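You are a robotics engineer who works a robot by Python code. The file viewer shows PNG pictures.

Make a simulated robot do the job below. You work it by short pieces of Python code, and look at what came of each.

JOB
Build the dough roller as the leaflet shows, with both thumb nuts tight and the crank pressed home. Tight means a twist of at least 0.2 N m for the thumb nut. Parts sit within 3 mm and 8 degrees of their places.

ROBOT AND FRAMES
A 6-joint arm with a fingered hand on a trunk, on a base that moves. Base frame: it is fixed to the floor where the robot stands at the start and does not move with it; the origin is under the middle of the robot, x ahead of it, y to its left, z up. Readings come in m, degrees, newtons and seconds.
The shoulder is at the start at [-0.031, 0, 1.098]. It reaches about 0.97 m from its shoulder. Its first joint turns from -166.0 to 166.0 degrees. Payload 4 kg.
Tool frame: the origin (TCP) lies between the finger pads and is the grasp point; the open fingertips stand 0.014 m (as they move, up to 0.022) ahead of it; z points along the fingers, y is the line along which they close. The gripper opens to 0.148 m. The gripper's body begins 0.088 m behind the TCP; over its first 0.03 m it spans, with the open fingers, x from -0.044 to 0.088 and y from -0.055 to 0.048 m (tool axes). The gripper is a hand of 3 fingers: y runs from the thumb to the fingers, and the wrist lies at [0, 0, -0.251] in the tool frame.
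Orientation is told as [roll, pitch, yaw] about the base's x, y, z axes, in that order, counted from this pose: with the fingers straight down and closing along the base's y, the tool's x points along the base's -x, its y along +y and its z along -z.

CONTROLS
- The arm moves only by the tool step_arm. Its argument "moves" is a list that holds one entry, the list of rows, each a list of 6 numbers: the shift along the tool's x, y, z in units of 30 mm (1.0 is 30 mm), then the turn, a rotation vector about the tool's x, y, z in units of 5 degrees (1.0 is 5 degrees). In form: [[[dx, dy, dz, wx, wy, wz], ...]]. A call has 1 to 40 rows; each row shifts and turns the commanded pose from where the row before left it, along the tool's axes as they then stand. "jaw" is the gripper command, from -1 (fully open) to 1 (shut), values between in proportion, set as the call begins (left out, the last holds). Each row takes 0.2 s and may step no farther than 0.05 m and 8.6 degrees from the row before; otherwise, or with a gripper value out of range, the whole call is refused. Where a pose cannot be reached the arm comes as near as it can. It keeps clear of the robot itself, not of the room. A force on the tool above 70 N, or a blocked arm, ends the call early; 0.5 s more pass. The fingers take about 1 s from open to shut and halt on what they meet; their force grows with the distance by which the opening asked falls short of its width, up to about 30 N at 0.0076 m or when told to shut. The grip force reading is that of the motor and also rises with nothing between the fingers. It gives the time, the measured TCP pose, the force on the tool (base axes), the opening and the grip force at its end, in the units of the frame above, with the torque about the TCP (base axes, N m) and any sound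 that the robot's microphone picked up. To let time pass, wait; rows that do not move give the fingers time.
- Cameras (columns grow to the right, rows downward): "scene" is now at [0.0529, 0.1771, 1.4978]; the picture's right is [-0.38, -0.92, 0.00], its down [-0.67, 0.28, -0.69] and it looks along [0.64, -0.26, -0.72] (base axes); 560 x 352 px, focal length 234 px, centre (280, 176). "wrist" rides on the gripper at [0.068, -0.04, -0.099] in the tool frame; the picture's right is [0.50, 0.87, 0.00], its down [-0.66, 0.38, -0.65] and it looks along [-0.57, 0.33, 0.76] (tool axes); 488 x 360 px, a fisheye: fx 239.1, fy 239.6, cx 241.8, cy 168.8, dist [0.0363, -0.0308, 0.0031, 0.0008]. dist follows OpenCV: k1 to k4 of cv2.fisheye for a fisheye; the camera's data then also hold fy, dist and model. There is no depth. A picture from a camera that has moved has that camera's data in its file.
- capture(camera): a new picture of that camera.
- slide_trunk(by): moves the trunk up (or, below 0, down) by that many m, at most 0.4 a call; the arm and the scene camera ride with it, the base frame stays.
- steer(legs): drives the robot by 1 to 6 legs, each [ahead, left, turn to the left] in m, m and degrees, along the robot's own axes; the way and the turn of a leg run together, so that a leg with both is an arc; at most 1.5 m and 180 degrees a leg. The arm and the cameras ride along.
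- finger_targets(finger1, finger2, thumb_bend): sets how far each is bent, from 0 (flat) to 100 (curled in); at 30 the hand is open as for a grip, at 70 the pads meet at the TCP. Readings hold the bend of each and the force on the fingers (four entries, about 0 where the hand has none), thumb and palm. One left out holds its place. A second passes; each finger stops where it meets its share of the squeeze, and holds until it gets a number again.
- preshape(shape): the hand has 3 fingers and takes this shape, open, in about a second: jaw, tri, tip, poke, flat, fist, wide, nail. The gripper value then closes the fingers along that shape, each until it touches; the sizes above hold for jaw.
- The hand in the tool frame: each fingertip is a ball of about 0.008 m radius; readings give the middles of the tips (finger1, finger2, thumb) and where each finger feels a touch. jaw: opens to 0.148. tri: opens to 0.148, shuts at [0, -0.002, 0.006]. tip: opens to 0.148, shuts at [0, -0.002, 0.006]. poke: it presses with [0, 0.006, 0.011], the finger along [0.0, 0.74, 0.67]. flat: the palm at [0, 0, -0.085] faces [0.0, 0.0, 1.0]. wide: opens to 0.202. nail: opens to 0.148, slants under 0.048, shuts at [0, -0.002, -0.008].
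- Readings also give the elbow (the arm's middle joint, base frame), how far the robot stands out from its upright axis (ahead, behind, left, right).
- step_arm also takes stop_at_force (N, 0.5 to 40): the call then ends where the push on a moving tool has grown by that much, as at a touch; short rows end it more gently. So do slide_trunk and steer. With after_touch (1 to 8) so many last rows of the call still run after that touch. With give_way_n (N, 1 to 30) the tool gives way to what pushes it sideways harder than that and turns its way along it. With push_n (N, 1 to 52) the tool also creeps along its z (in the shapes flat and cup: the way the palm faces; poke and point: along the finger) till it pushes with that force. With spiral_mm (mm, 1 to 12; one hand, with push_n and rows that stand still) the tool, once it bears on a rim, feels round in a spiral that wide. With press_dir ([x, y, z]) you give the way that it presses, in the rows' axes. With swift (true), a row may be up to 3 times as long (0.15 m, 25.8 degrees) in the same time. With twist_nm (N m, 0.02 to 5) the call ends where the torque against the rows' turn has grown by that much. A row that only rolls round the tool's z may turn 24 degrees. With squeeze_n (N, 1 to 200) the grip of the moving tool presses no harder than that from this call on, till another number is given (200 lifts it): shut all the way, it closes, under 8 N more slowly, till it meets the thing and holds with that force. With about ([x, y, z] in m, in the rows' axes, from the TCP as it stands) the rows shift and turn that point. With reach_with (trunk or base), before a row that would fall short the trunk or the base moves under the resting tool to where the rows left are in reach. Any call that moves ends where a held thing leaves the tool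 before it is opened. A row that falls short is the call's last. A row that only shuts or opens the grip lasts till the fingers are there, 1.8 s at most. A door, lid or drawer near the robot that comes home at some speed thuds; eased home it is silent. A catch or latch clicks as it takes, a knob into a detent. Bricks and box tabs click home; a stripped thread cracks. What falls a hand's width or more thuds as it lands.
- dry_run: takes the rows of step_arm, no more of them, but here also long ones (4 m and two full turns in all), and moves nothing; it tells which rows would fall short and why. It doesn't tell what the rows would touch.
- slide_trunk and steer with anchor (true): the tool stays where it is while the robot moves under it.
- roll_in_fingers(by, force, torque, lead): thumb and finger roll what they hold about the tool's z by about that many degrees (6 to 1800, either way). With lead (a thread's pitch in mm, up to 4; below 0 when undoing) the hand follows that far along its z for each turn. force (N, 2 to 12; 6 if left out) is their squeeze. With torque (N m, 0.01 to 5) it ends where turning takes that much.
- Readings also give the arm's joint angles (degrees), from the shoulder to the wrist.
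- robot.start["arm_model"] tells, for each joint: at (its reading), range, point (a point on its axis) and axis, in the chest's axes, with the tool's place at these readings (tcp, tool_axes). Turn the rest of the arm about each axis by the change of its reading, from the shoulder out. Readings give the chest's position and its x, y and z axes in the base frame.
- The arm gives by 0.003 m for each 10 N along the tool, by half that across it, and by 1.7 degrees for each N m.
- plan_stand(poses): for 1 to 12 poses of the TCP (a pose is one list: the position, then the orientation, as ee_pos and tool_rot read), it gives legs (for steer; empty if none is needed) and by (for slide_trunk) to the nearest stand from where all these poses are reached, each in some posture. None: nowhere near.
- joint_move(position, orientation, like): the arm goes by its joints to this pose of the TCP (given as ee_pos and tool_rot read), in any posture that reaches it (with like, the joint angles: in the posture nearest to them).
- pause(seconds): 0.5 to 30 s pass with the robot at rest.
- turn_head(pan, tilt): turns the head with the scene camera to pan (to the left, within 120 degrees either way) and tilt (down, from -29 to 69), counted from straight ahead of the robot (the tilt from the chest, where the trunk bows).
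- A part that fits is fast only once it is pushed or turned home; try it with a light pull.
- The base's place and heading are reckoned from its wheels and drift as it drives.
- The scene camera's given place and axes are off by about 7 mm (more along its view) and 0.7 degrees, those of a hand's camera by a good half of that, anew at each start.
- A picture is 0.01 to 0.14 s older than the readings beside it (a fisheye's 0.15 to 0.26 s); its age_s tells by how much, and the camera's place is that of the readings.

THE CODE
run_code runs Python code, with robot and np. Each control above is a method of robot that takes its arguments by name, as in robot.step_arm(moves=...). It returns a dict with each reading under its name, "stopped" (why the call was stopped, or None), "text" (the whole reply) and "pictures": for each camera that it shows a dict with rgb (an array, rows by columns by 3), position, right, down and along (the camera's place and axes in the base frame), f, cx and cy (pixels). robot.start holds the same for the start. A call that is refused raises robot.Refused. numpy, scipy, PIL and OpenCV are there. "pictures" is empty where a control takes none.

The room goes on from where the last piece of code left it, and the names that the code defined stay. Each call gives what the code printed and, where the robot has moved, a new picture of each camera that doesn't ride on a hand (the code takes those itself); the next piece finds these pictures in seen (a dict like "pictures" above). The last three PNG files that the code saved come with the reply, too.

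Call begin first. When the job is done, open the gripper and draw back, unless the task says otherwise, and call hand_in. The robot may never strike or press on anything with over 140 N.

Request:
begin()

```text
The code runs in /workdir/runs/start0.
clock: 0.0
ee_pos: [0.343, -0.0376, 1.1595]
tool_rot: [-0.1, 0.0, 0.0]
force: [0.6, -0.6, -0.5]
ft_torque: [0.0, -0.01, 0.03]
gripper_width: 0.1478
gripper_force: 0.2
shape: jaw
bend: [30.0, 30.0, 30.0]
finger forces: [0.0, 0.0, 0.0, 0.0, 0.0, 0.1]
fingertips: [[0.0709, 0.0405, 0.0058], [-0.0712, 0.0413, 0.0062], [-0.0005, -0.0824, 0.0061]]
joint angles: [6.6, -9.4, 0.0, 107.4, 1.1, 73.1, -96.9]
elbow: [0.0054, 0.0011, 1.4708]
trunk travel left (down, up): [-0.25, 0.067]
robot x, y, heading: [-0.0016, 0.0015, -0.0]
stands out: [0.426, 0.293, 0.357, 0.26]
chest position: [-0.0603, 0.0006, 1.1033]
chest axes: [[0.988, 0.0, -0.1542], [0.0, 1.0, 0.0], [0.1542, 0.0, 0.988]]
head pan, tilt: [-22.5, 46.5]
at 0 s; pictures: scene
```

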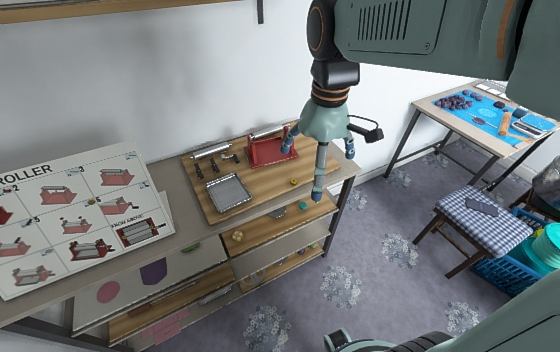

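```python
import json
s=robot.start
for k,v in s.items():
    if k not in('pictures','text'): print(k,v)
for k,p in s['pictures'].items():
    print(k,{a:(b if a!='rgb' else b.shape) for a,b in p.items()})
print([m for m in dir(robot) if not m.startswith('_')])
from PIL import Image
def save(p,name,scale=2,box=None):
    im=Image.fromarray(p['rgb'])
    if box: im=im.crop(box)
    im=im.resize((int(im.width*scale),int(im.height*scale)),Image.LANCZOS)
    im.save(name)
r=robot.capture(camera='wrist')
print(r['text'])
w=r['pictures']['wrist']
print({a:(b if a!='rgb' else b.shape) for a,b in w.items()})
save(w,'w.png')
save(s['pictures']['scene'],'s.png',3)
```

```text
stopped None
clock 0.0
ee_pos [0.343, -0.0376, 1.1595]
tool_rot [-0.1, 0.0, 0.0]
force [0.6, -0.6, -0.5]
ft_torque [0.0, -0.01, 0.03]
gripper_width 0.1478
gripper_force 0.2
shape jaw
bend [30.0, 30.0, 30.0]
finger forces [0.0, 0.0, 0.0, 0.0, 0.0, 0.1]
fingertips [[0.0709, 0.0405, 0.0058], [-0.0712, 0.0413, 0.0062], [-0.0005, -0.0824, 0.0061]]
joint angles [6.6, -9.4, 0.0, 107.4, 1.1, 73.1, -96.9]
elbow [0.0054, 0.0011, 1.4708]
trunk travel left (down, up) [-0.25, 0.067]
robot x, y, heading [-0.0016, 0.0015, -0.0]
stands out [0.426, 0.293, 0.357, 0.26]
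chest position [-0.0603, 0.0006, 1.1033]
chest axes [[0.988, 0.0, -0.1542], [0.0, 1.0, 0.0], [0.1542, 0.0, 0.988]]
head pan, tilt [-22.5, 46.5]
arm_model {'at': [6.65, -9.37, 0.0, 107.43, 1.07, 73.12, -96.88], 'range': [[-164.0, 164.0], [-84.0, 118.0], [0.0, 0.0], [2.0, 147.0], [-164.0, 164.0], [-115.0, 115.0], [-172.0, 172.0]], 'point': [[0.03, 0.0, -0.1675], [0.03, 0.0, 0.0], [0.0118, 0.0021, 0.1108], [0.0067, 0.0027, 0.3756], [0.1208, -0.0106, 0.3977], [0.3519, -0.0375, 0.3648], [0.3627, -0.0375, 0.2956]], 'axis': [[0.0, 0.0, -1.0], [0.1157, 0.9933, 0.0], [0.0, 0.0, 0.0], [0.1157, 0.9933, 0.0], [0.9835, -0.1146, -0.1402], [0.1183, 0.9928, 0.0185], [0.1543, 0.0, -0.988]], 'slides': [False, False, False, False, False, False, False], 'tcp': [0.3906, -0.0375, 0.1171], 'tool_axes': [[-0.988, 0.0, -0.1543], [0.0, 1.0, 0.0], [0.1543, 0.0, -0.988]]}
scene {'position': array([0.0529, 0.1771, 1.4978]), 'right': array([-0.383 , -0.9237,  0.    ]), 'down': array([-0.6698,  0.2777, -0.6887]), 'along': array([ 0.6362, -0.2638, -0.725 ]), 'f': 233.5, 'cx': 280.0, 'cy': 176.0, 'age_s': 0.049, 'rgb': (352, 560, 3)}
wrist {'position': array([ 0.2749, -0.0757,  1.2571]), 'right': array([-0.5006,  0.8656, -0.    ]), 'down': array([0.6552, 0.3789, 0.6537]), 'along': array([ 0.5658,  0.3272, -0.7568]), 'f': 239.1, 'cx': 241.8, 'cy': 168.8, 'fy': 239.6, 'dist': array([ 0.0363, -0.0308,  0.0031,  0.0008]), 'model': 'fisheye', 'age_s': 0.206, 'rgb': (360, 488, 3)}
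['Refused', 'start']
taken
{'position': array([ 0.2749, -0.0757,  1.2571]), 'right': array([-0.5006,  0.8656, -0.    ]), 'down': array([0.6552, 0.3789, 0.6537]), 'along': array([ 0.5658,  0.3272, -0.7568]), 'f': 239.1, 'cx': 241.8, 'cy': 168.8, 'fy': 239.6, 'dist': array([ 0.0363, -0.0308,  0.0031,  0.0008]), 'model': 'fisheye', 'age_s': 0.206, 'rgb': (360, 488, 3)}
at 0 s; pictures: w.png, s.png
```

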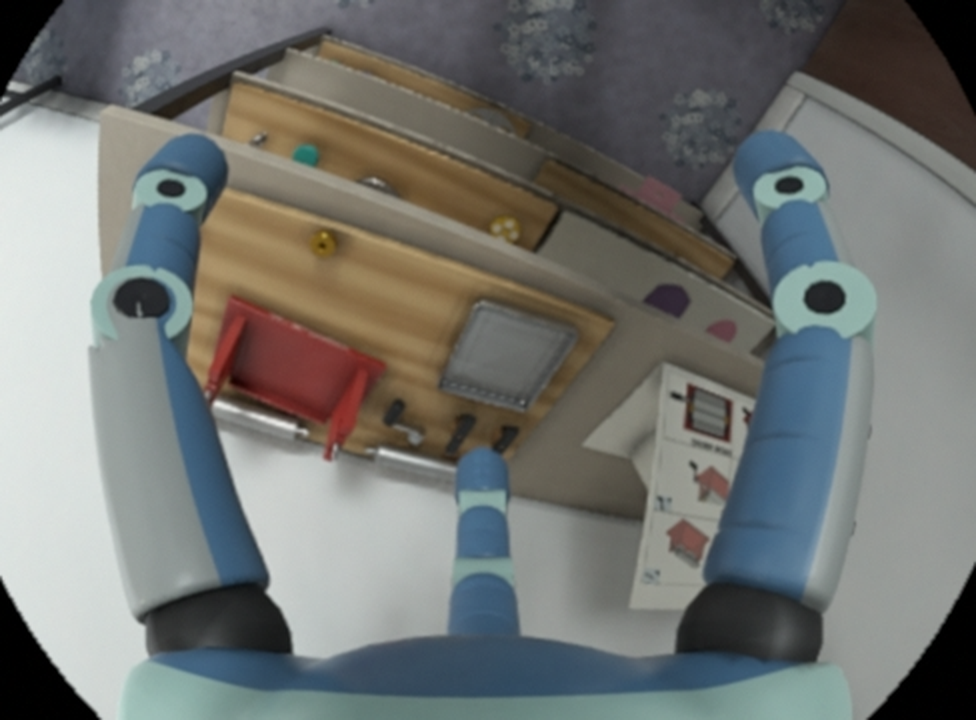

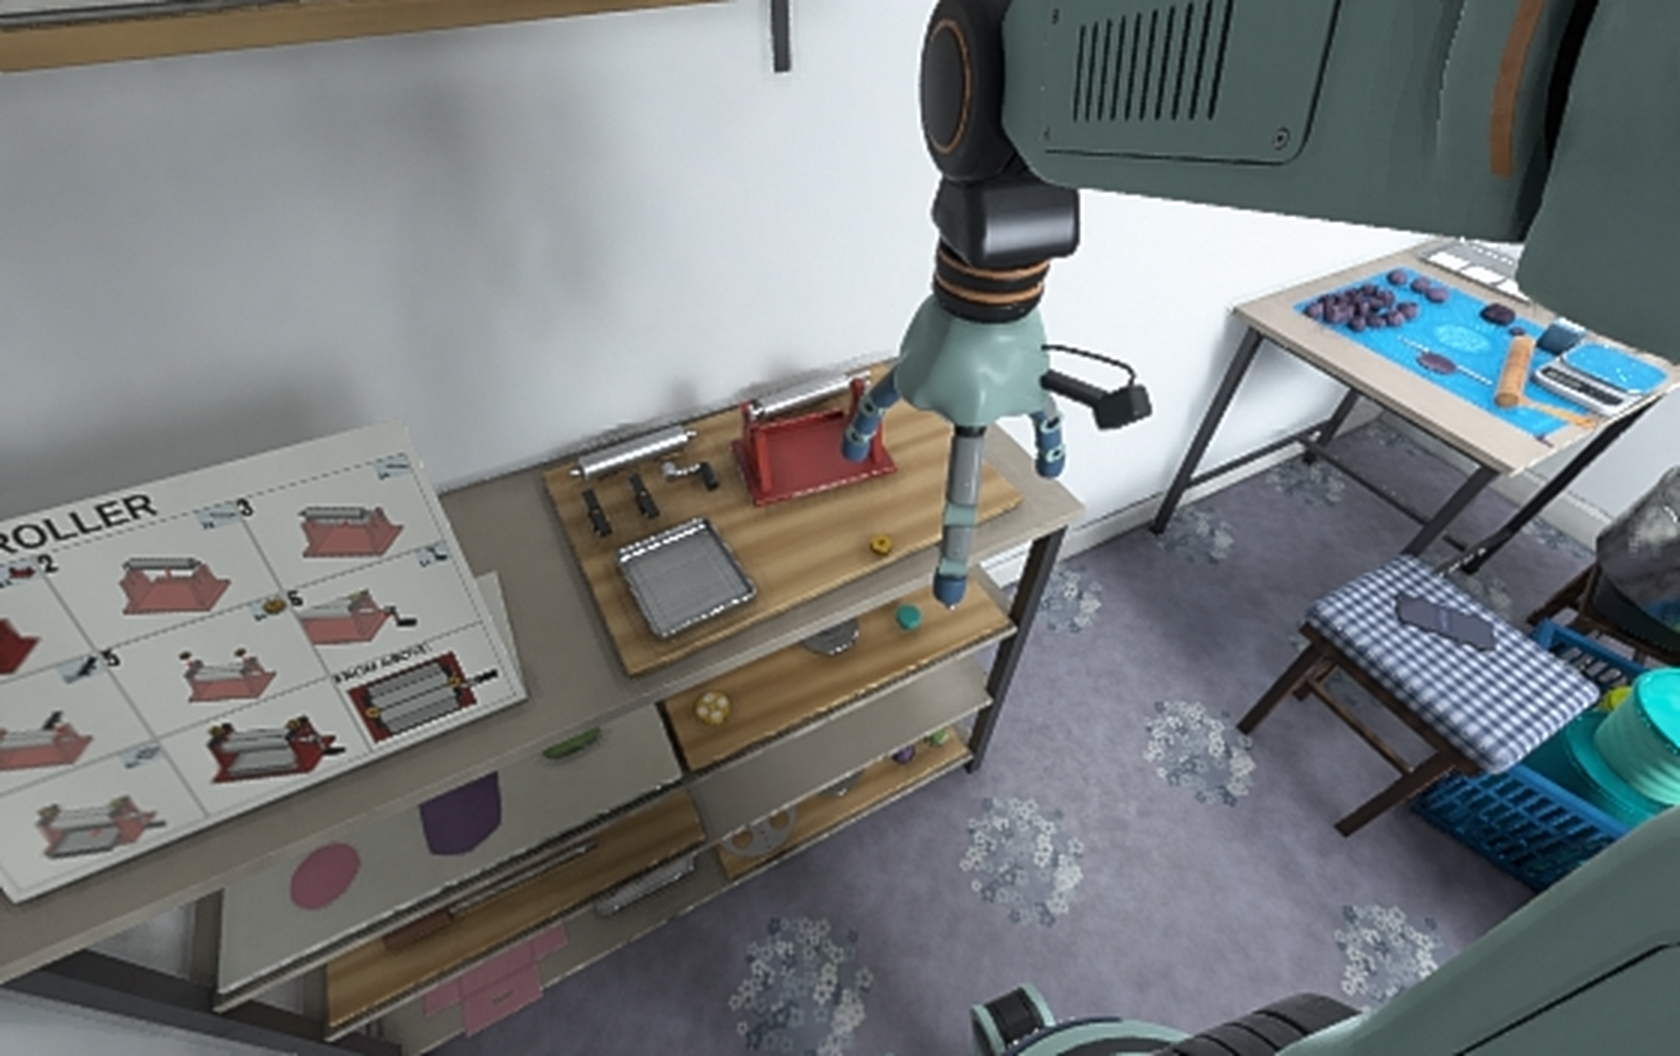

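```python
import cv2
from scipy.spatial.transform import Rotation as Rot
np.set_printoptions(precision=4,suppress=True,linewidth=160)
R0=np.diag([-1.,1,-1])
def Rof(rpy): return Rot.from_euler('xyz',rpy,degrees=True).as_matrix()@R0
def rpyof(R): return Rot.from_matrix(R@R0.T).as_euler('xyz',degrees=True)
last={'r':robot.start}
def ray(p,u,v):
    if p.get('model')=='fisheye':
        K=np.array([[p['f'],0,p['cx']],[0,p['fy'],p['cy']],[0,0,1.]])
        x=(u-p['cx'])/p['f']; y=(v-p['cy'])/p['fy']
        td=np.hypot(x,y); t=td; k=p['dist']
        for i in range(20):
            t=td/(1+k[0]*t**2+k[1]*t**4+k[2]*t**6+k[3]*t**8)
        s=np.sin(t)/max(td,1e-9)
        d=np.array([x*s,y*s,np.cos(t)])
    else:
        d=np.array([(u-p['cx'])/p['f'],(v-p['cy'])/p['f'],1.]); d/=np.linalg.norm(d)
    return np.array(p['position']),d[0]*np.array(p['right'])+d[1]*np.array(p['down'])+d[2]*np.array(p['along'])
def onz(p,u,v,z):
    o,d=ray(p,u,v); return o+d*(z-o[2])/d[2]
def proj(p,X):
    X=np.atleast_2d(np.array(X,float))-np.array(p['position'])
    c=np.stack([X@np.array(p['right']),X@np.array(p['down']),X@np.array(p['along'])],1)
    if p.get('model')=='fisheye':
        r=np.hypot(c[:,0],c[:,1]); t=np.arctan2(r,c[:,2]); k=p['dist']
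        td=t*(1+k[0]*t**2+k[1]*t**4+k[2]*t**6+k[3]*t**8)
        s=td/np.maximum(r,1e-12)
        return np.stack([p['cx']+p['f']*c[:,0]*s,p['cy']+p['fy']*c[:,1]*s],1)
    return np.stack([p['cx']+p['f']*c[:,0]/c[:,2],p['cy']+p['f']*c[:,1]/c[:,2]],1)
def tri(obs):
    A=np.zeros((3,3));b=np.zeros(3)
    for p,u,v in obs:
        o,d=ray(p,u,v); M=np.eye(3)-np.outer(d,d); A+=M; b+=M@o
    X=np.linalg.solve(A,b)
    return X,[ (proj(p,X)[0]-[u,v]).round(1).tolist() for p,u,v in obs]
s0=robot.start['pictures']['scene']; w0=w
print(tri([(s0,881/3,544/3),(w0,323/2,242/2)]))
print(tri([(s0,632/3,676/3),(w0,613/2,322/2)]))
print(tri([(s0,526/3,698/3),(w0,665/2,364/2)]))
r=robot.turn_head(pan=15,tilt=42)
print(r['text'])
s1=robot.capture(camera='scene')['pictures']['scene']
save(s1,'s.png',3)
```

```text
(array([ 0.5675, -0.0989,  0.844 ]), [[1.8, 2.4], [-0.6, 5.4]])
(array([0.5016, 0.2267, 0.8405]), [[1.5, 2.4], [-0.8, 3.8]])
(array([0.5206, 0.3353, 0.8373]), [[1.3, 2.3], [-0.7, 3.2]])
clock: 1.4
ee_pos: [0.343, -0.0376, 1.1595]
tool_rot: [-0.1, 0.0, 0.0]
force: [-0.5, -0.2, 1.6]
ft_torque: [-0.01, 0.01, 0.04]
gripper_width: 0.1478
gripper_force: 0.0
shape: jaw
bend: [30.0, 30.0, 30.0]
finger forces: [0.1, 0.1, 0.0, 0.0, 0.0, 0.1]
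fingertips: [[0.0709, 0.0405, 0.0058], [-0.0712, 0.0413, 0.0062], [-0.0005, -0.0824, 0.0061]]
joint angles: [6.6, -9.4, 0.0, 107.4, 1.1, 73.1, -96.9]
elbow: [0.0054, 0.0011, 1.4708]
trunk travel left (down, up): [-0.25, 0.067]
robot x, y, heading: [-0.0016, 0.0015, -0.0]
stands out: [0.426, 0.293, 0.349, 0.26]
chest position: [-0.0603, 0.0006, 1.1033]
chest axes: [[0.988, 0.0, -0.1542], [0.0, 1.0, 0.0], [0.1542, 0.0, 0.988]]
head pan, tilt: [15.0, 42.0]
at 1 s; pictures: scene, s.png
```

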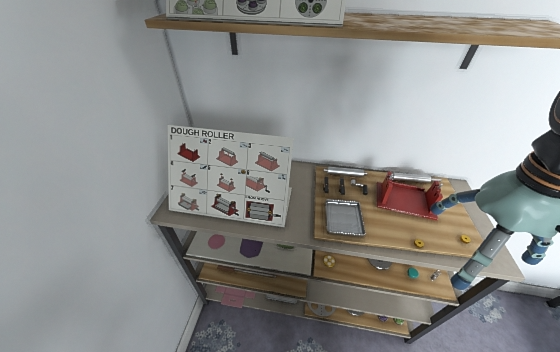

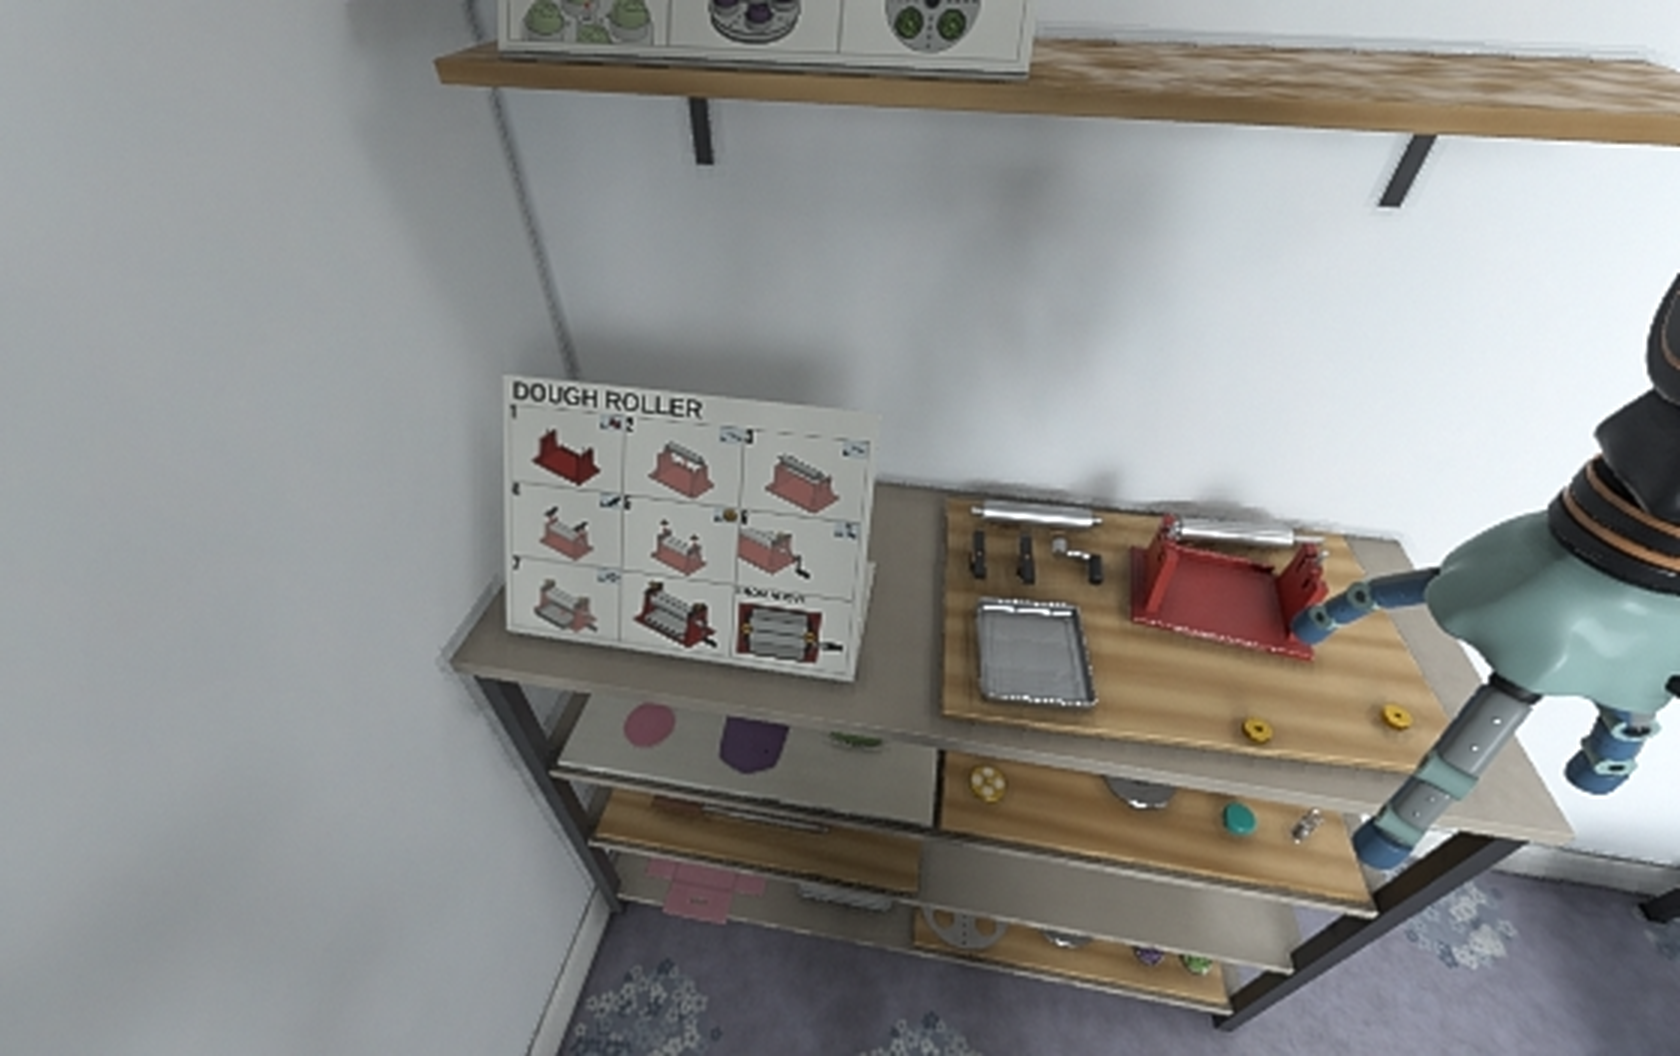

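```python
print({a:b for a,b in s1.items() if a!='rgb'})
for n,(u,v,z) in dict(backL=(880,485,.83),backR=(1400,540,.83),frontR=(1570,835,.83),frontL=(452,662,.83),bTL=(947,500,.84),bBL=(944,715,.84),nut1=(1257,730,.845),nut2=(1397,716,.845),leafBL=(506,632,.835),leafBR=(855,680,.835),frameFL=(1132,620,.845),frameFR=(1312,655,.845),tray=(1035,655,.85),roller1=(1035,515,.855),roller2=(1235,533,.855),cap1=(978,555,.85),cap2=(1026,560,.85),crank=(1078,558,.85)).items():
    print(n,onz(s1,u/3,v/3,z))
def onx(p,u,v,x):
    o,d=ray(p,u,v); return o+d*(x-o[0])/d[0]
for x in (0.8,0.85,0.9):
    print(x,'bracket bottom',onx(s1,1390/3,207/3,x),onx(s1,705/3,163/3,x),'shelf back',onx(s1,1300/3,50/3,x))
print(tri([(s1,1390/3,207/3),(s0,782/3,70/3)]))
print(tri([(s1,880/3,413/3),(s0,405/3,422/3),(w0,630/2,606/2)]))
```

```text
{'position': array([0.0604, 0.2332, 1.5047]), 'right': array([ 0.2588, -0.9659,  0.    ]), 'down': array([-0.6465, -0.1732, -0.743 ]), 'along': array([ 0.7177,  0.1923, -0.6693]), 'f': 233.5, 'cx': 280.0, 'cy': 176.0, 'age_s': 0.055}
backL [0.8957 0.3931 0.83  ]
backR [ 0.9641 -0.3434  0.83  ]
frontR [ 0.5379 -0.3705  0.83  ]
frontL [0.4351 0.8104 0.83  ]
bTL [0.8742 0.2869 0.84  ]
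bBL [0.5074 0.2352 0.84  ]
nut1 [ 0.5721 -0.0898  0.845 ]
nut2 [ 0.6299 -0.2393  0.845 ]
leafBL [0.4885 0.7719 0.835 ]
leafBR [0.5305 0.3413 0.835 ]
frameFL [0.6976 0.0327 0.845 ]
frameFR [ 0.6962 -0.1688  0.845 ]
tray [0.608  0.1453 0.85  ]
roller1 [0.855  0.1605 0.855 ]
roller2 [ 0.8877 -0.1073  0.855 ]
cap1 [0.7581 0.2288 0.85  ]
cap2 [0.765  0.1661 0.85  ]
crank [0.7868 0.0994 0.85  ]
0.8 bracket bottom [ 0.8    -0.0625  1.3049] [0.8    0.5782 1.297 ] shelf back [0.8    0.053  1.4144]
0.85 bracket bottom [ 0.85   -0.0825  1.2914] [0.85   0.6016 1.2829] shelf back [0.85   0.0408 1.4083]
0.9 bracket bottom [ 0.9    -0.1025  1.2779] [0.9    0.6249 1.2689] shelf back [0.9    0.0286 1.4022]
(array([ 0.9441, -0.1201,  1.2712]), [[0.9, -1.8], [0.1, 1.7]])
(array([0.6783, 0.3533, 1.0966]), [[0.5, 1.4], [-1.3, 1.3], [-1.4, 2.5]])
at 1 s; pictures: none, as the robot has not moved
```

```python
def upd(r):
    last['r']=r; return r
upd(r)
def cur():
    r=last['r']; return np.array(r['ee_pos'],float),Rof(r['tool_rot'])
def brief(r,tag=''):
    print(tag,'t',r['clock'],'pos',r['ee_pos'],'rot',r['tool_rot'],'F',r['force'],'T',r['ft_torque'],'w',r['gripper_width'],'gf',r['gripper_force'],'ff',r['finger forces'],'STOP:'+str(r['stopped']) if r['stopped'] else '', {k:v for k,v in r.items() if 'sound' in k or 'heard' in k} or '')
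def rows_to(p0,Ra,p1,Rb,step=0.03,astep=6.0,nmin=1):
    dp=np.array(p1)-p0; rv=Rot.from_matrix(Ra.T@Rb).as_rotvec()
    n=int(max(nmin,np.ceil(np.linalg.norm(dp)/step-1e-9),np.ceil(np.degrees(np.linalg.norm(rv))/astep-1e-9)))
    rows=[];R=Ra.copy()
    for i in range(n):
        rows.append(list(R.T@dp/n/0.03)+list(np.degrees(rv)/n/5))
        R=R@Rot.from_rotvec(rv/n).as_matrix()
    return [[float(x) for x in q] for q in rows]
def goto(p,R=None,step=0.03,astep=6.0,quiet=False,tail=0,**kw):
    p0,Ra=cur()
    if R is None: R=Ra
    rows=rows_to(p0,Ra,p,R,step,astep)+[[0.]*6]*tail
    while rows:
        r=upd(robot.step_arm(moves=[rows[:40]],**kw)); rows=rows[40:]
        if r['stopped']: break
    if not quiet or r['stopped']: brief(r,'goto')
    return r
def dry(p,R,p0=None,Ra=None):
    if p0 is None: p0,Ra=cur()
    return robot.dry_run(moves=[rows_to(p0,Ra,p,R,0.1,20)])['text']
pS,RS=np.array(robot.start['ee_pos']),Rof(robot.start['tool_rot'])
camp=RS.T@(w0['position']-pS); camR=RS.T@np.stack([w0['right'],w0['down'],w0['along']],1)
print(camp,camR)
def frame(a,b):
    a=np.array(a,float);a/=np.linalg.norm(a); b=np.array(b,float); b=b-a*(a@b); b/=np.linalg.norm(b); return np.stack([a,b,np.cross(a,b)],1)
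def look(target,d,right,dist,v=110):
    ang=(v-168.8)/239.6
    c=camR@np.array([0,np.sin(ang),np.cos(ang)])
    R=frame(d,right)@frame(c,camR[:,0]).T
    d=np.array(d,float)/np.linalg.norm(d)
    return np.array(target)-d*dist-R@camp,R
def wcap():
    return robot.capture(camera='wrist')['pictures']['wrist']
def scap():
    return robot.capture(camera='scene')['pictures']['scene']
L0=np.array([0.53,0.341,0.835]); Lu=np.array([-0.042,0.431,0]);Lu/=np.linalg.norm(Lu); Lv=np.array([0.678,0.353,1.097])-L0; Lv-=Lu*(Lu@Lv); Lv/=np.linalg.norm(Lv); Ln=np.cross(Lv,Lu)
print(Ln)
tips=np.array(robot.start['fingertips'])
p,R=look(L0+Lu*0.215+Lv*0.15,-Ln,Lu,0.28)
print(p,rpyof(R),[(p+R@t-L0)@Ln for t in tips],[(p+R@t)[2] for t in tips])
print(dry(p,R))
```

```text
[ 0.0681 -0.0383 -0.0975] [[ 0.5006 -0.6552 -0.5658]
 [ 0.8656  0.3778  0.3285]
 [-0.0015 -0.6544  0.7562]]
[-0.8659 -0.0844  0.493 ]
[0.4589 0.549  1.0657] [ 18.3692 -28.7124 -29.2414] [np.float64(0.17098616184539192), np.float64(0.11507529658197753), np.float64(0.17078230491296217)] [np.float64(1.037962903068086), np.float64(1.1061178341658056), np.float64(1.0380464076179878)]
every row is in reach
fingertips at the last pose, as now bent (base frame): [[0.422, 0.617, 1.038], [0.531, 0.556, 1.106], [0.436, 0.476, 1.038]]
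at 1 s; pictures: scene
```

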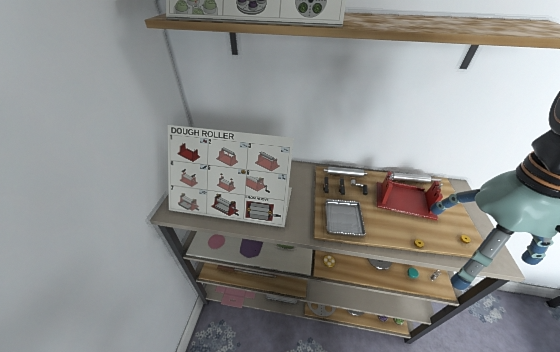

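```python
r=goto(p,R)
w1=wcap()
def wsave(p,name,scale=3,rot=True,box=None):
    im=Image.fromarray(p['rgb'])
    if box: im=im.crop(box)
    im=im.resize((int(im.width*scale),int(im.height*scale)),Image.LANCZOS)
    if rot: im=im.rotate(180)
    im.save(name)
wsave(w1,'w.png')
```

```text
goto t 6.1 pos [0.459, 0.5506, 1.0645] rot [18.3, -28.5, -29.4] F [-0.3, -0.1, 0.0] T [0.01, -0.01, -0.01] w 0.1478 gf 0.1 ff [0.0, 0.0, 0.0, 0.0, 0.0, 0.0]
at 6 s; pictures: scene, w.png
```

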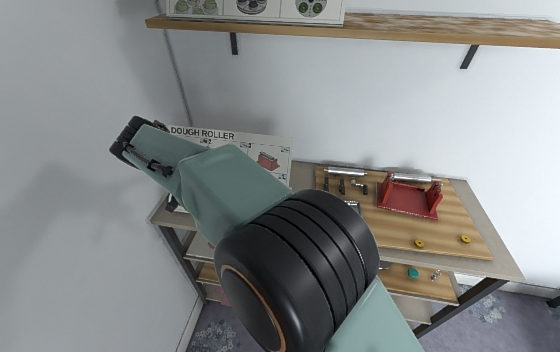

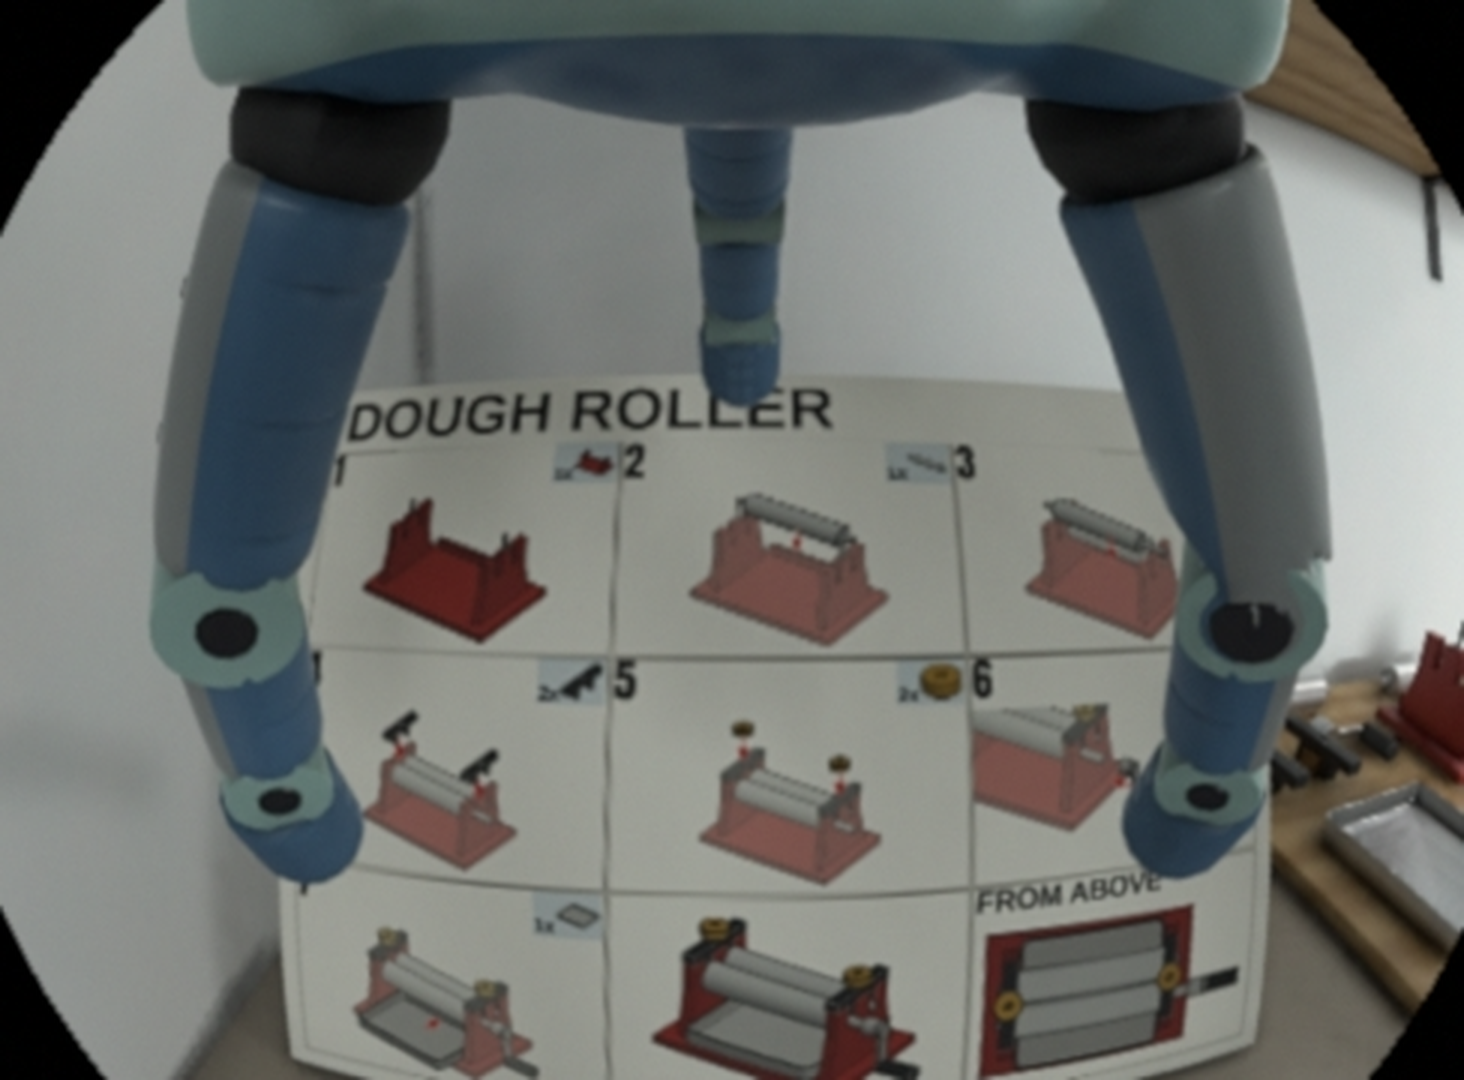

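```python
def unrot(x,y,s=3): return (488-x/s-0.5,360-y/s-0.5)
print(tri([(s1,620/3,494/3),(w1,*unrot(613,654))]))
print(tri([(s1,740/3,511/3),(w1,*unrot(967,657))]))
print(tri([(s1,620/3,569/3),(w1,*unrot(606,890))]))
print(tri([(s1,736/3,586/3),(w1,*unrot(970,890))]))
for o in ([(s1,620/3,494/3),(w1,*unrot(613,654))],[(s1,740/3,511/3),(w1,*unrot(967,657))],[(s1,620/3,569/3),(w1,*unrot(606,890))],[(s1,736/3,586/3),(w1,*unrot(970,890))]):
    X=tri(o)[0]-L0; print(X@Lu,X@Lv,X@Ln)
for v in (110,80,60,40):
  for dist in (0.17,0.19):
    p,R=look(L0+Lu*0.215+Lv*0.05,-Ln,Lu,dist,v)
    print(v,dist,np.array([(p+R@t-L0)@Ln for t in tips]),np.array([(p+R@t)[2] for t in tips]),(p+R@camp)[2])
```

```text
(array([0.5723, 0.6129, 1.0125]), [[2.3, 1.9], [6.5, 5.9]])
(array([0.5811, 0.4812, 1.011 ]), [[0.8, 1.7], [2.9, 4.7]])
(array([0.5126, 0.5996, 0.9566]), [[0.7, 2.1], [2.9, 7.0]])
(array([0.5359, 0.4778, 0.9414]), [[0.1, 1.7], [1.3, 4.9]])
0.2665315608242346 0.18817469200837642 0.02797854262620716
0.1346205295465718 0.18486051026712078 0.030687012569496144
0.2590907841293373 0.10964514542513738 0.05323702794350335
0.13562972491748407 0.10197317696622078 0.035834324035488696
110 0.17 [0.061  0.0051 0.0608] [0.8967 0.9649 0.8968] 0.9623130506623008
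110 0.19 [0.081  0.0251 0.0808] [0.9066 0.9747 0.9067] 0.9721732744501338
80 0.17 [0.0601 0.0184 0.06  ] [0.9083 0.9887 0.9084] 0.9623130506623008
80 0.19 [0.0801 0.0384 0.08  ] [0.9181 0.9986 0.9182] 0.9721732744501338
60 0.17 [0.0605 0.0286 0.0604] [0.9164 1.0044 0.9166] 0.9623130506623008
60 0.19 [0.0805 0.0486 0.0804] [0.9263 1.0143 0.9264] 0.9721732744501338
40 0.17 [0.0617 0.0398 0.0616] [0.9249 1.0198 0.9251] 0.9623130506623008
40 0.19 [0.0817 0.0598 0.0816] [0.9348 1.0297 0.9349] 0.9721732744501338
at 6 s; pictures: none, as the robot has not moved
```

```python
p,R=look(L0+Lu*0.10+Lv*0.10,-Ln,Lu,0.23,60)
r=goto(p,R)
w2=wcap(); wsave(w2,'w.png')
```

```text
goto t 7.5 pos [0.4961, 0.4334, 1.0244] rot [27.0, -38.4, -33.7] F [-0.4, -0.6, 0.1] T [-0.02, -0.04, 0.03] w 0.1478 gf 0.0 ff [0.0, 0.0, 0.0, 0.0, 0.1, 0.0]
at 7 s; pictures: scene, w.png
```

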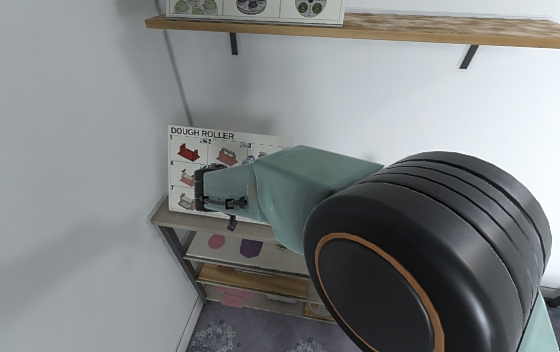

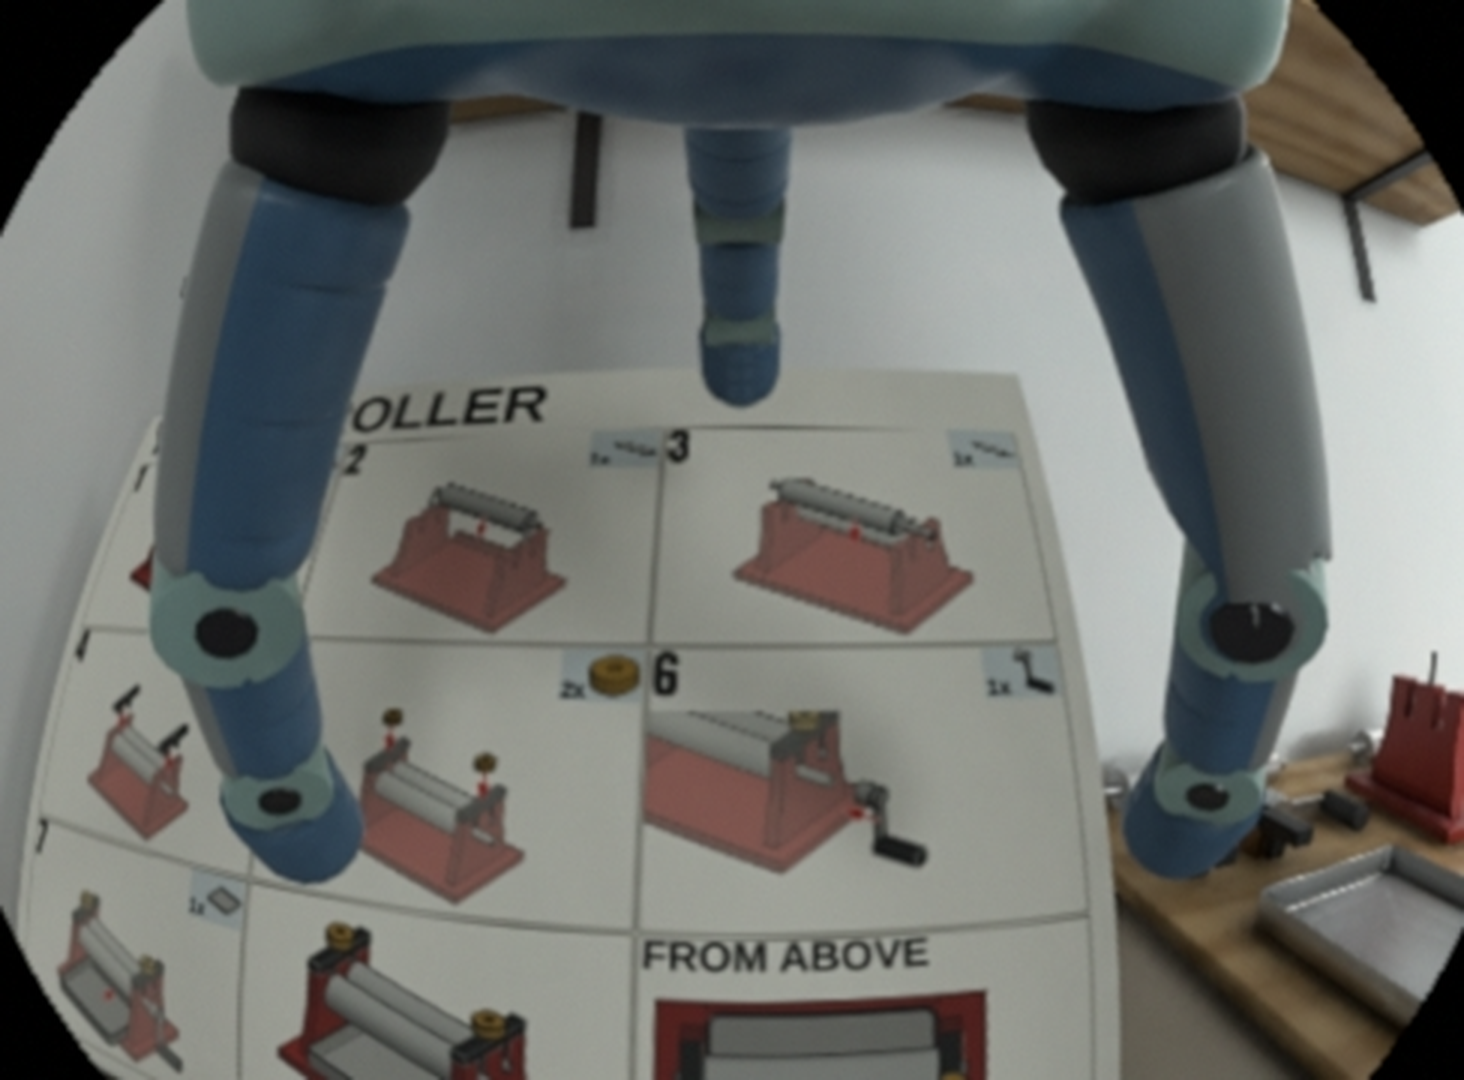

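```python
P=[]
for a,b in (((967,657),(648,644)),((970,890),(635,932)),((606,890),(251,882)),((951,443),(664,428)),((940,682),(614,676)),((742,729),(393,717))):
    X,e=tri([(w1,*unrot(*a)),(w2,*unrot(*b))]); P.append(X); X=X-L0; print(X+L0,X@Lu,X@Lv,X@Ln,e)
```

```text
[0.5924 0.474  1.002 ] 0.12636523120698134 0.18221160600499914 0.017086528248397997 [[-0.5, 0.8], [0.6, -1.0]]
[0.5499 0.4705 0.9236] 0.12695368998411954 0.09307296495036596 0.015504993674544323 [[-0.3, 0.8], [0.5, -1.0]]
[0.5413 0.6073 0.9217] 0.263982006874395 0.09374046177193124 0.010473462876150783 [[0.1, -0.3], [-0.1, 0.3]]
[0.6376 0.4776 1.0777] 0.12551001940355536 0.2704824914454515 0.01492542494149975 [[-0.1, 0.1], [0.1, -0.1]]
[0.5894 0.4845 0.9922] 0.137038460341702 0.17278966702798593 0.0139310105398176 [[-0.3, 0.5], [0.3, -0.5]]
[0.575  0.5592 0.9773] 0.21278996354737106 0.15633210247246337 0.01279148797211463 [[-0.2, 0.4], [0.2, -0.4]]
at 7 s; pictures: none, as the robot has not moved
```

```python
L1=L0+Ln*0.015
def rect(p,O,U,V,ur,vr,res):
    us=np.arange(ur[0],ur[1],res*np.sign(ur[1]-ur[0])); vs=np.arange(vr[0],vr[1],res*np.sign(vr[1]-vr[0]))
    uu,vv=np.meshgrid(us,vs)
    X=np.array(O)+uu.reshape(-1,1)*np.array(U)+vv.reshape(-1,1)*np.array(V)
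    q=proj(p,X).astype(np.float32)
    return cv2.remap(p['rgb'],q[:,0].reshape(uu.shape),q[:,1].reshape(uu.shape),cv2.INTER_CUBIC)
pan={}
order=[(0,2),(0,1),(0,0),(1,0),(1,1),(1,2),(2,2),(2,1),(2,0)]
for cu,cv_ in order:
    u=0.058+0.1375*cu; v=0.049+0.089*cv_
    p,R=look(L1+Lu*u+Lv*v,-Ln,Lu,0.165,55)
    r=goto(p,R,quiet=True)
    if r['stopped']: break
    robot.pause(seconds=0.5)
    pan[(cu,cv_)]=wcap()
def panel(cu,cv_,res=0.0002):
    u=0.058+0.1375*cu; v=0.049+0.089*cv_
    return rect(pan[(cu,cv_)],L1,Lu,Lv,(u+0.0701,u-0.07),(v+0.0471,v-0.047),res)
def sharp(a,s=3,k=1.0):
    a=a.astype(np.float32); return np.clip(a+k*(a-cv2.GaussianBlur(a,(0,0),s)),0,255).astype(np.uint8)
def br(a,g=1.3): return np.clip(a.astype(np.float32)*g,0,255).astype(np.uint8)
Image.fromarray(br(sharp(np.vstack([np.hstack([panel(2,2),panel(1,2)]),np.hstack([panel(0,2),panel(2,1)])])))).save('a.png')
Image.fromarray(br(sharp(np.vstack([np.hstack([panel(1,1),panel(0,1)]),np.hstack([panel(2,0),panel(1,0)])])))).save('b.png')
Image.fromarray(br(sharp(panel(0,0,0.00012),5))).save('c.png')
```

```text
at 22 s; pictures: scene, a.png, b.png, c.png
```

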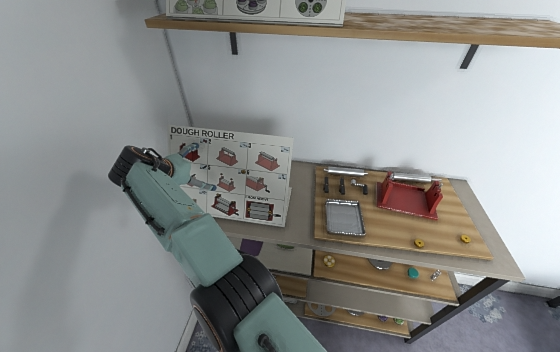

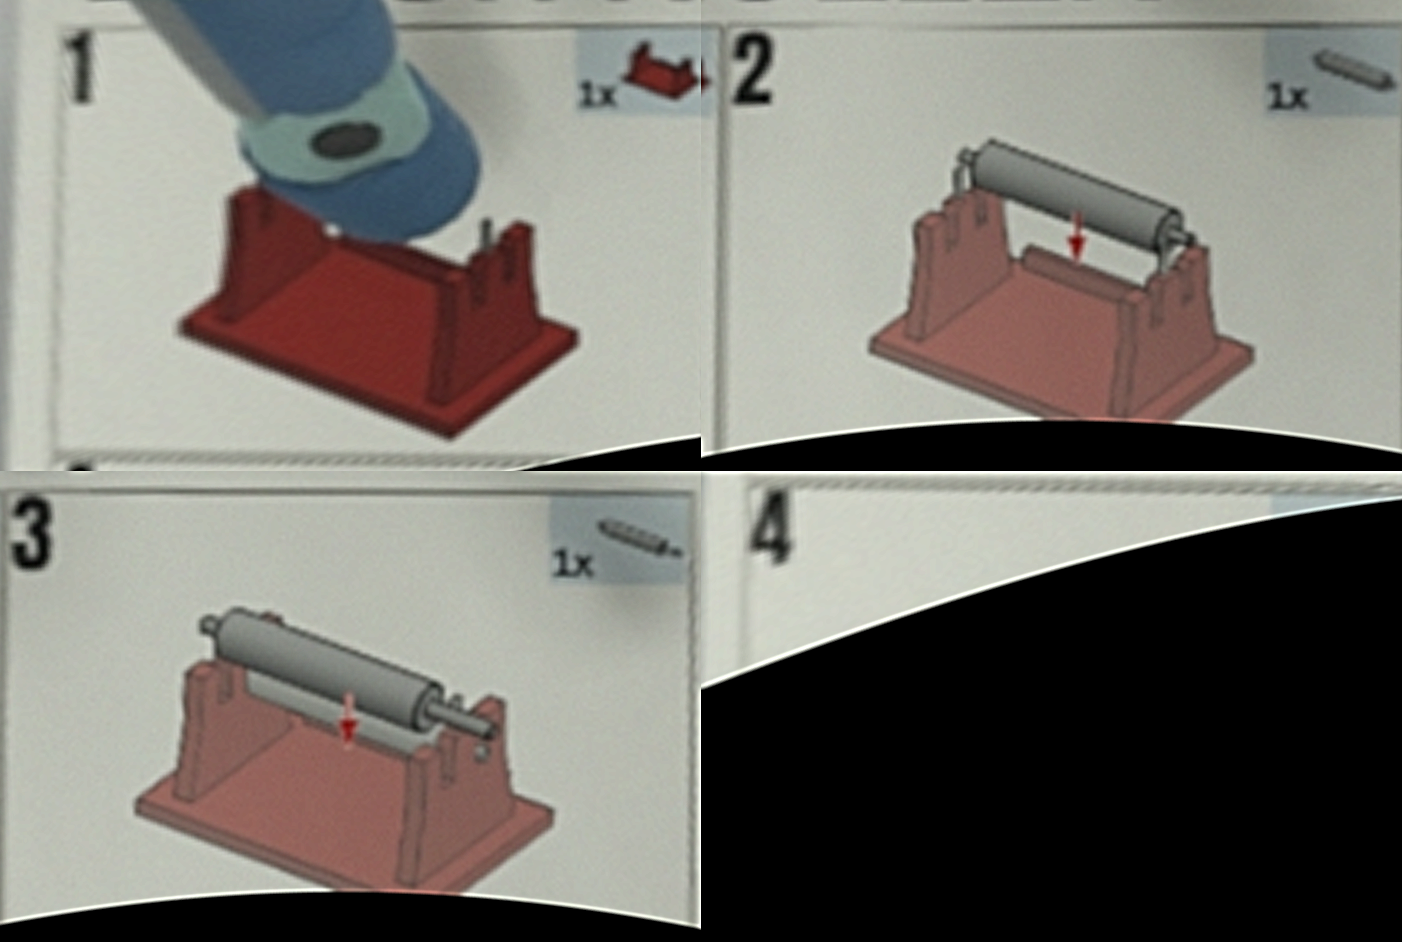

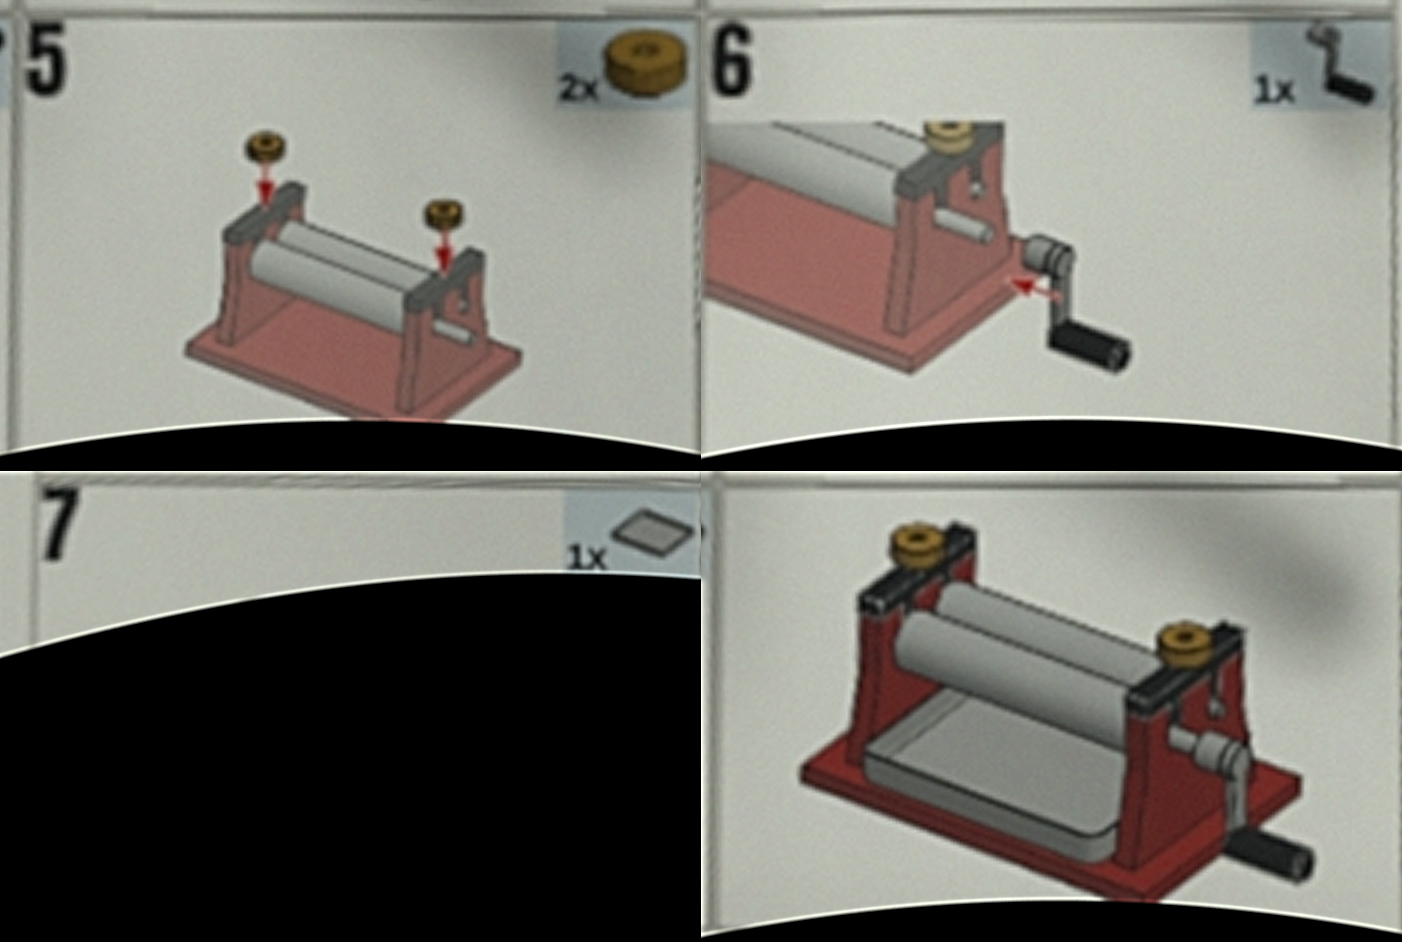

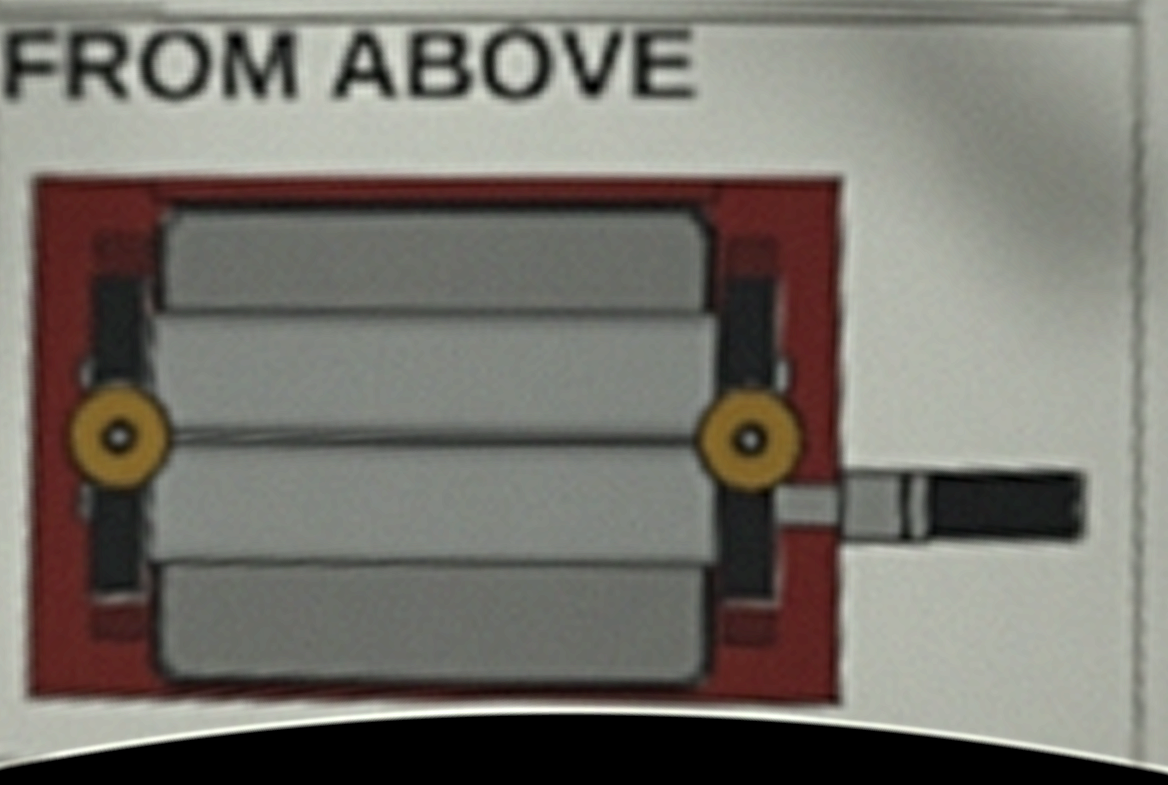

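```python
print(last['r']['text']); print(p,rpyof(R))
for k in pan: 
    print(k,pan[k]['position'],pan[k]['along'])
def panel2(pic,cu,cv_,res=0.0002):
    u=0.058+0.1375*cu; v=0.049+0.089*cv_
    return rect(pic,L1,Lu,Lv,(u+0.0701,u-0.07),(v+0.0471,v-0.047),res)
Image.fromarray(br(sharp(np.vstack([np.hstack([panel2(w1,2,1),panel2(pan[(2,0)],2,1)]),np.hstack([panel2(w1,2,0),panel2(pan[(1,0)],2,0)])])))).save('a.png')
wsave(pan[(2,0)],'w.png',2)
```

```text
clock: 21.3
ee_pos: [0.525, 0.6307, 1.0134]
tool_rot: [28.0, -39.2, -34.6]
force: [-0.2, -0.2, 0.4]
ft_torque: [0.0, 0.01, 0.0]
gripper_width: 0.1478
gripper_force: 0.0
shape: jaw
bend: [30.0, 30.0, 30.0]
finger forces: [0.0, 0.1, 0.0, 0.0, 0.0, 0.0]
fingertips: [[0.0709, 0.0405, 0.0058], [-0.0712, 0.0413, 0.0062], [-0.0005, -0.0824, 0.0061]]
joint angles: [-59.9, 71.9, 0.0, 14.1, -48.7, 64.3, 4.0]
elbow: [0.1613, 0.3187, 1.1501]
out of reach, approached as far as the arm can: row 5 (row 5: the arm is stretched; short by 0.019 m and 0.0 degrees)
joints allow a turn about the tool's z of: [170.0, -170.0]
trunk travel left (down, up): [-0.25, 0.067]
robot x, y, heading: [-0.0016, 0.0015, -0.0]
stands out: [0.597, 0.293, 0.712, 0.26]
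chest position: [-0.062, -0.0004, 1.1029]
chest axes: [[0.988, 0.0, -0.1546], [0.0, 1.0, -0.0001], [0.1546, 0.0001, 0.988]]
head pan, tilt: [15.0, 42.0]
[0.49   0.6706 0.9566] [ 28.0147 -39.1739 -34.6587]
(0, 2) [0.479  0.3951 1.1223] [ 0.9946  0.0957 -0.0387]
(0, 1) [0.4341 0.3885 1.0461] [ 0.9947  0.0956 -0.0371]
(0, 0) [0.3903 0.387  0.9675] [ 0.9945  0.0959 -0.0421]
(1, 0) [0.3781 0.5213 0.9668] [ 0.9943  0.0972 -0.0442]
(1, 1) [0.4209 0.5261 1.0455] [ 0.9947  0.0957 -0.0365]
(1, 2) [0.4648 0.5324 1.1229] [ 0.9948  0.0952 -0.0379]
(2, 2) [0.4639 0.5515 1.1229] [ 0.9947  0.0943 -0.0409]
(2, 1) [0.4572 0.5583 1.1173] [ 0.9948  0.0939 -0.04  ]
(2, 0) [0.3997 0.6206 1.0234] [ 0.9945  0.0967 -0.0385]
at 22 s; pictures: a.png, w.png
```

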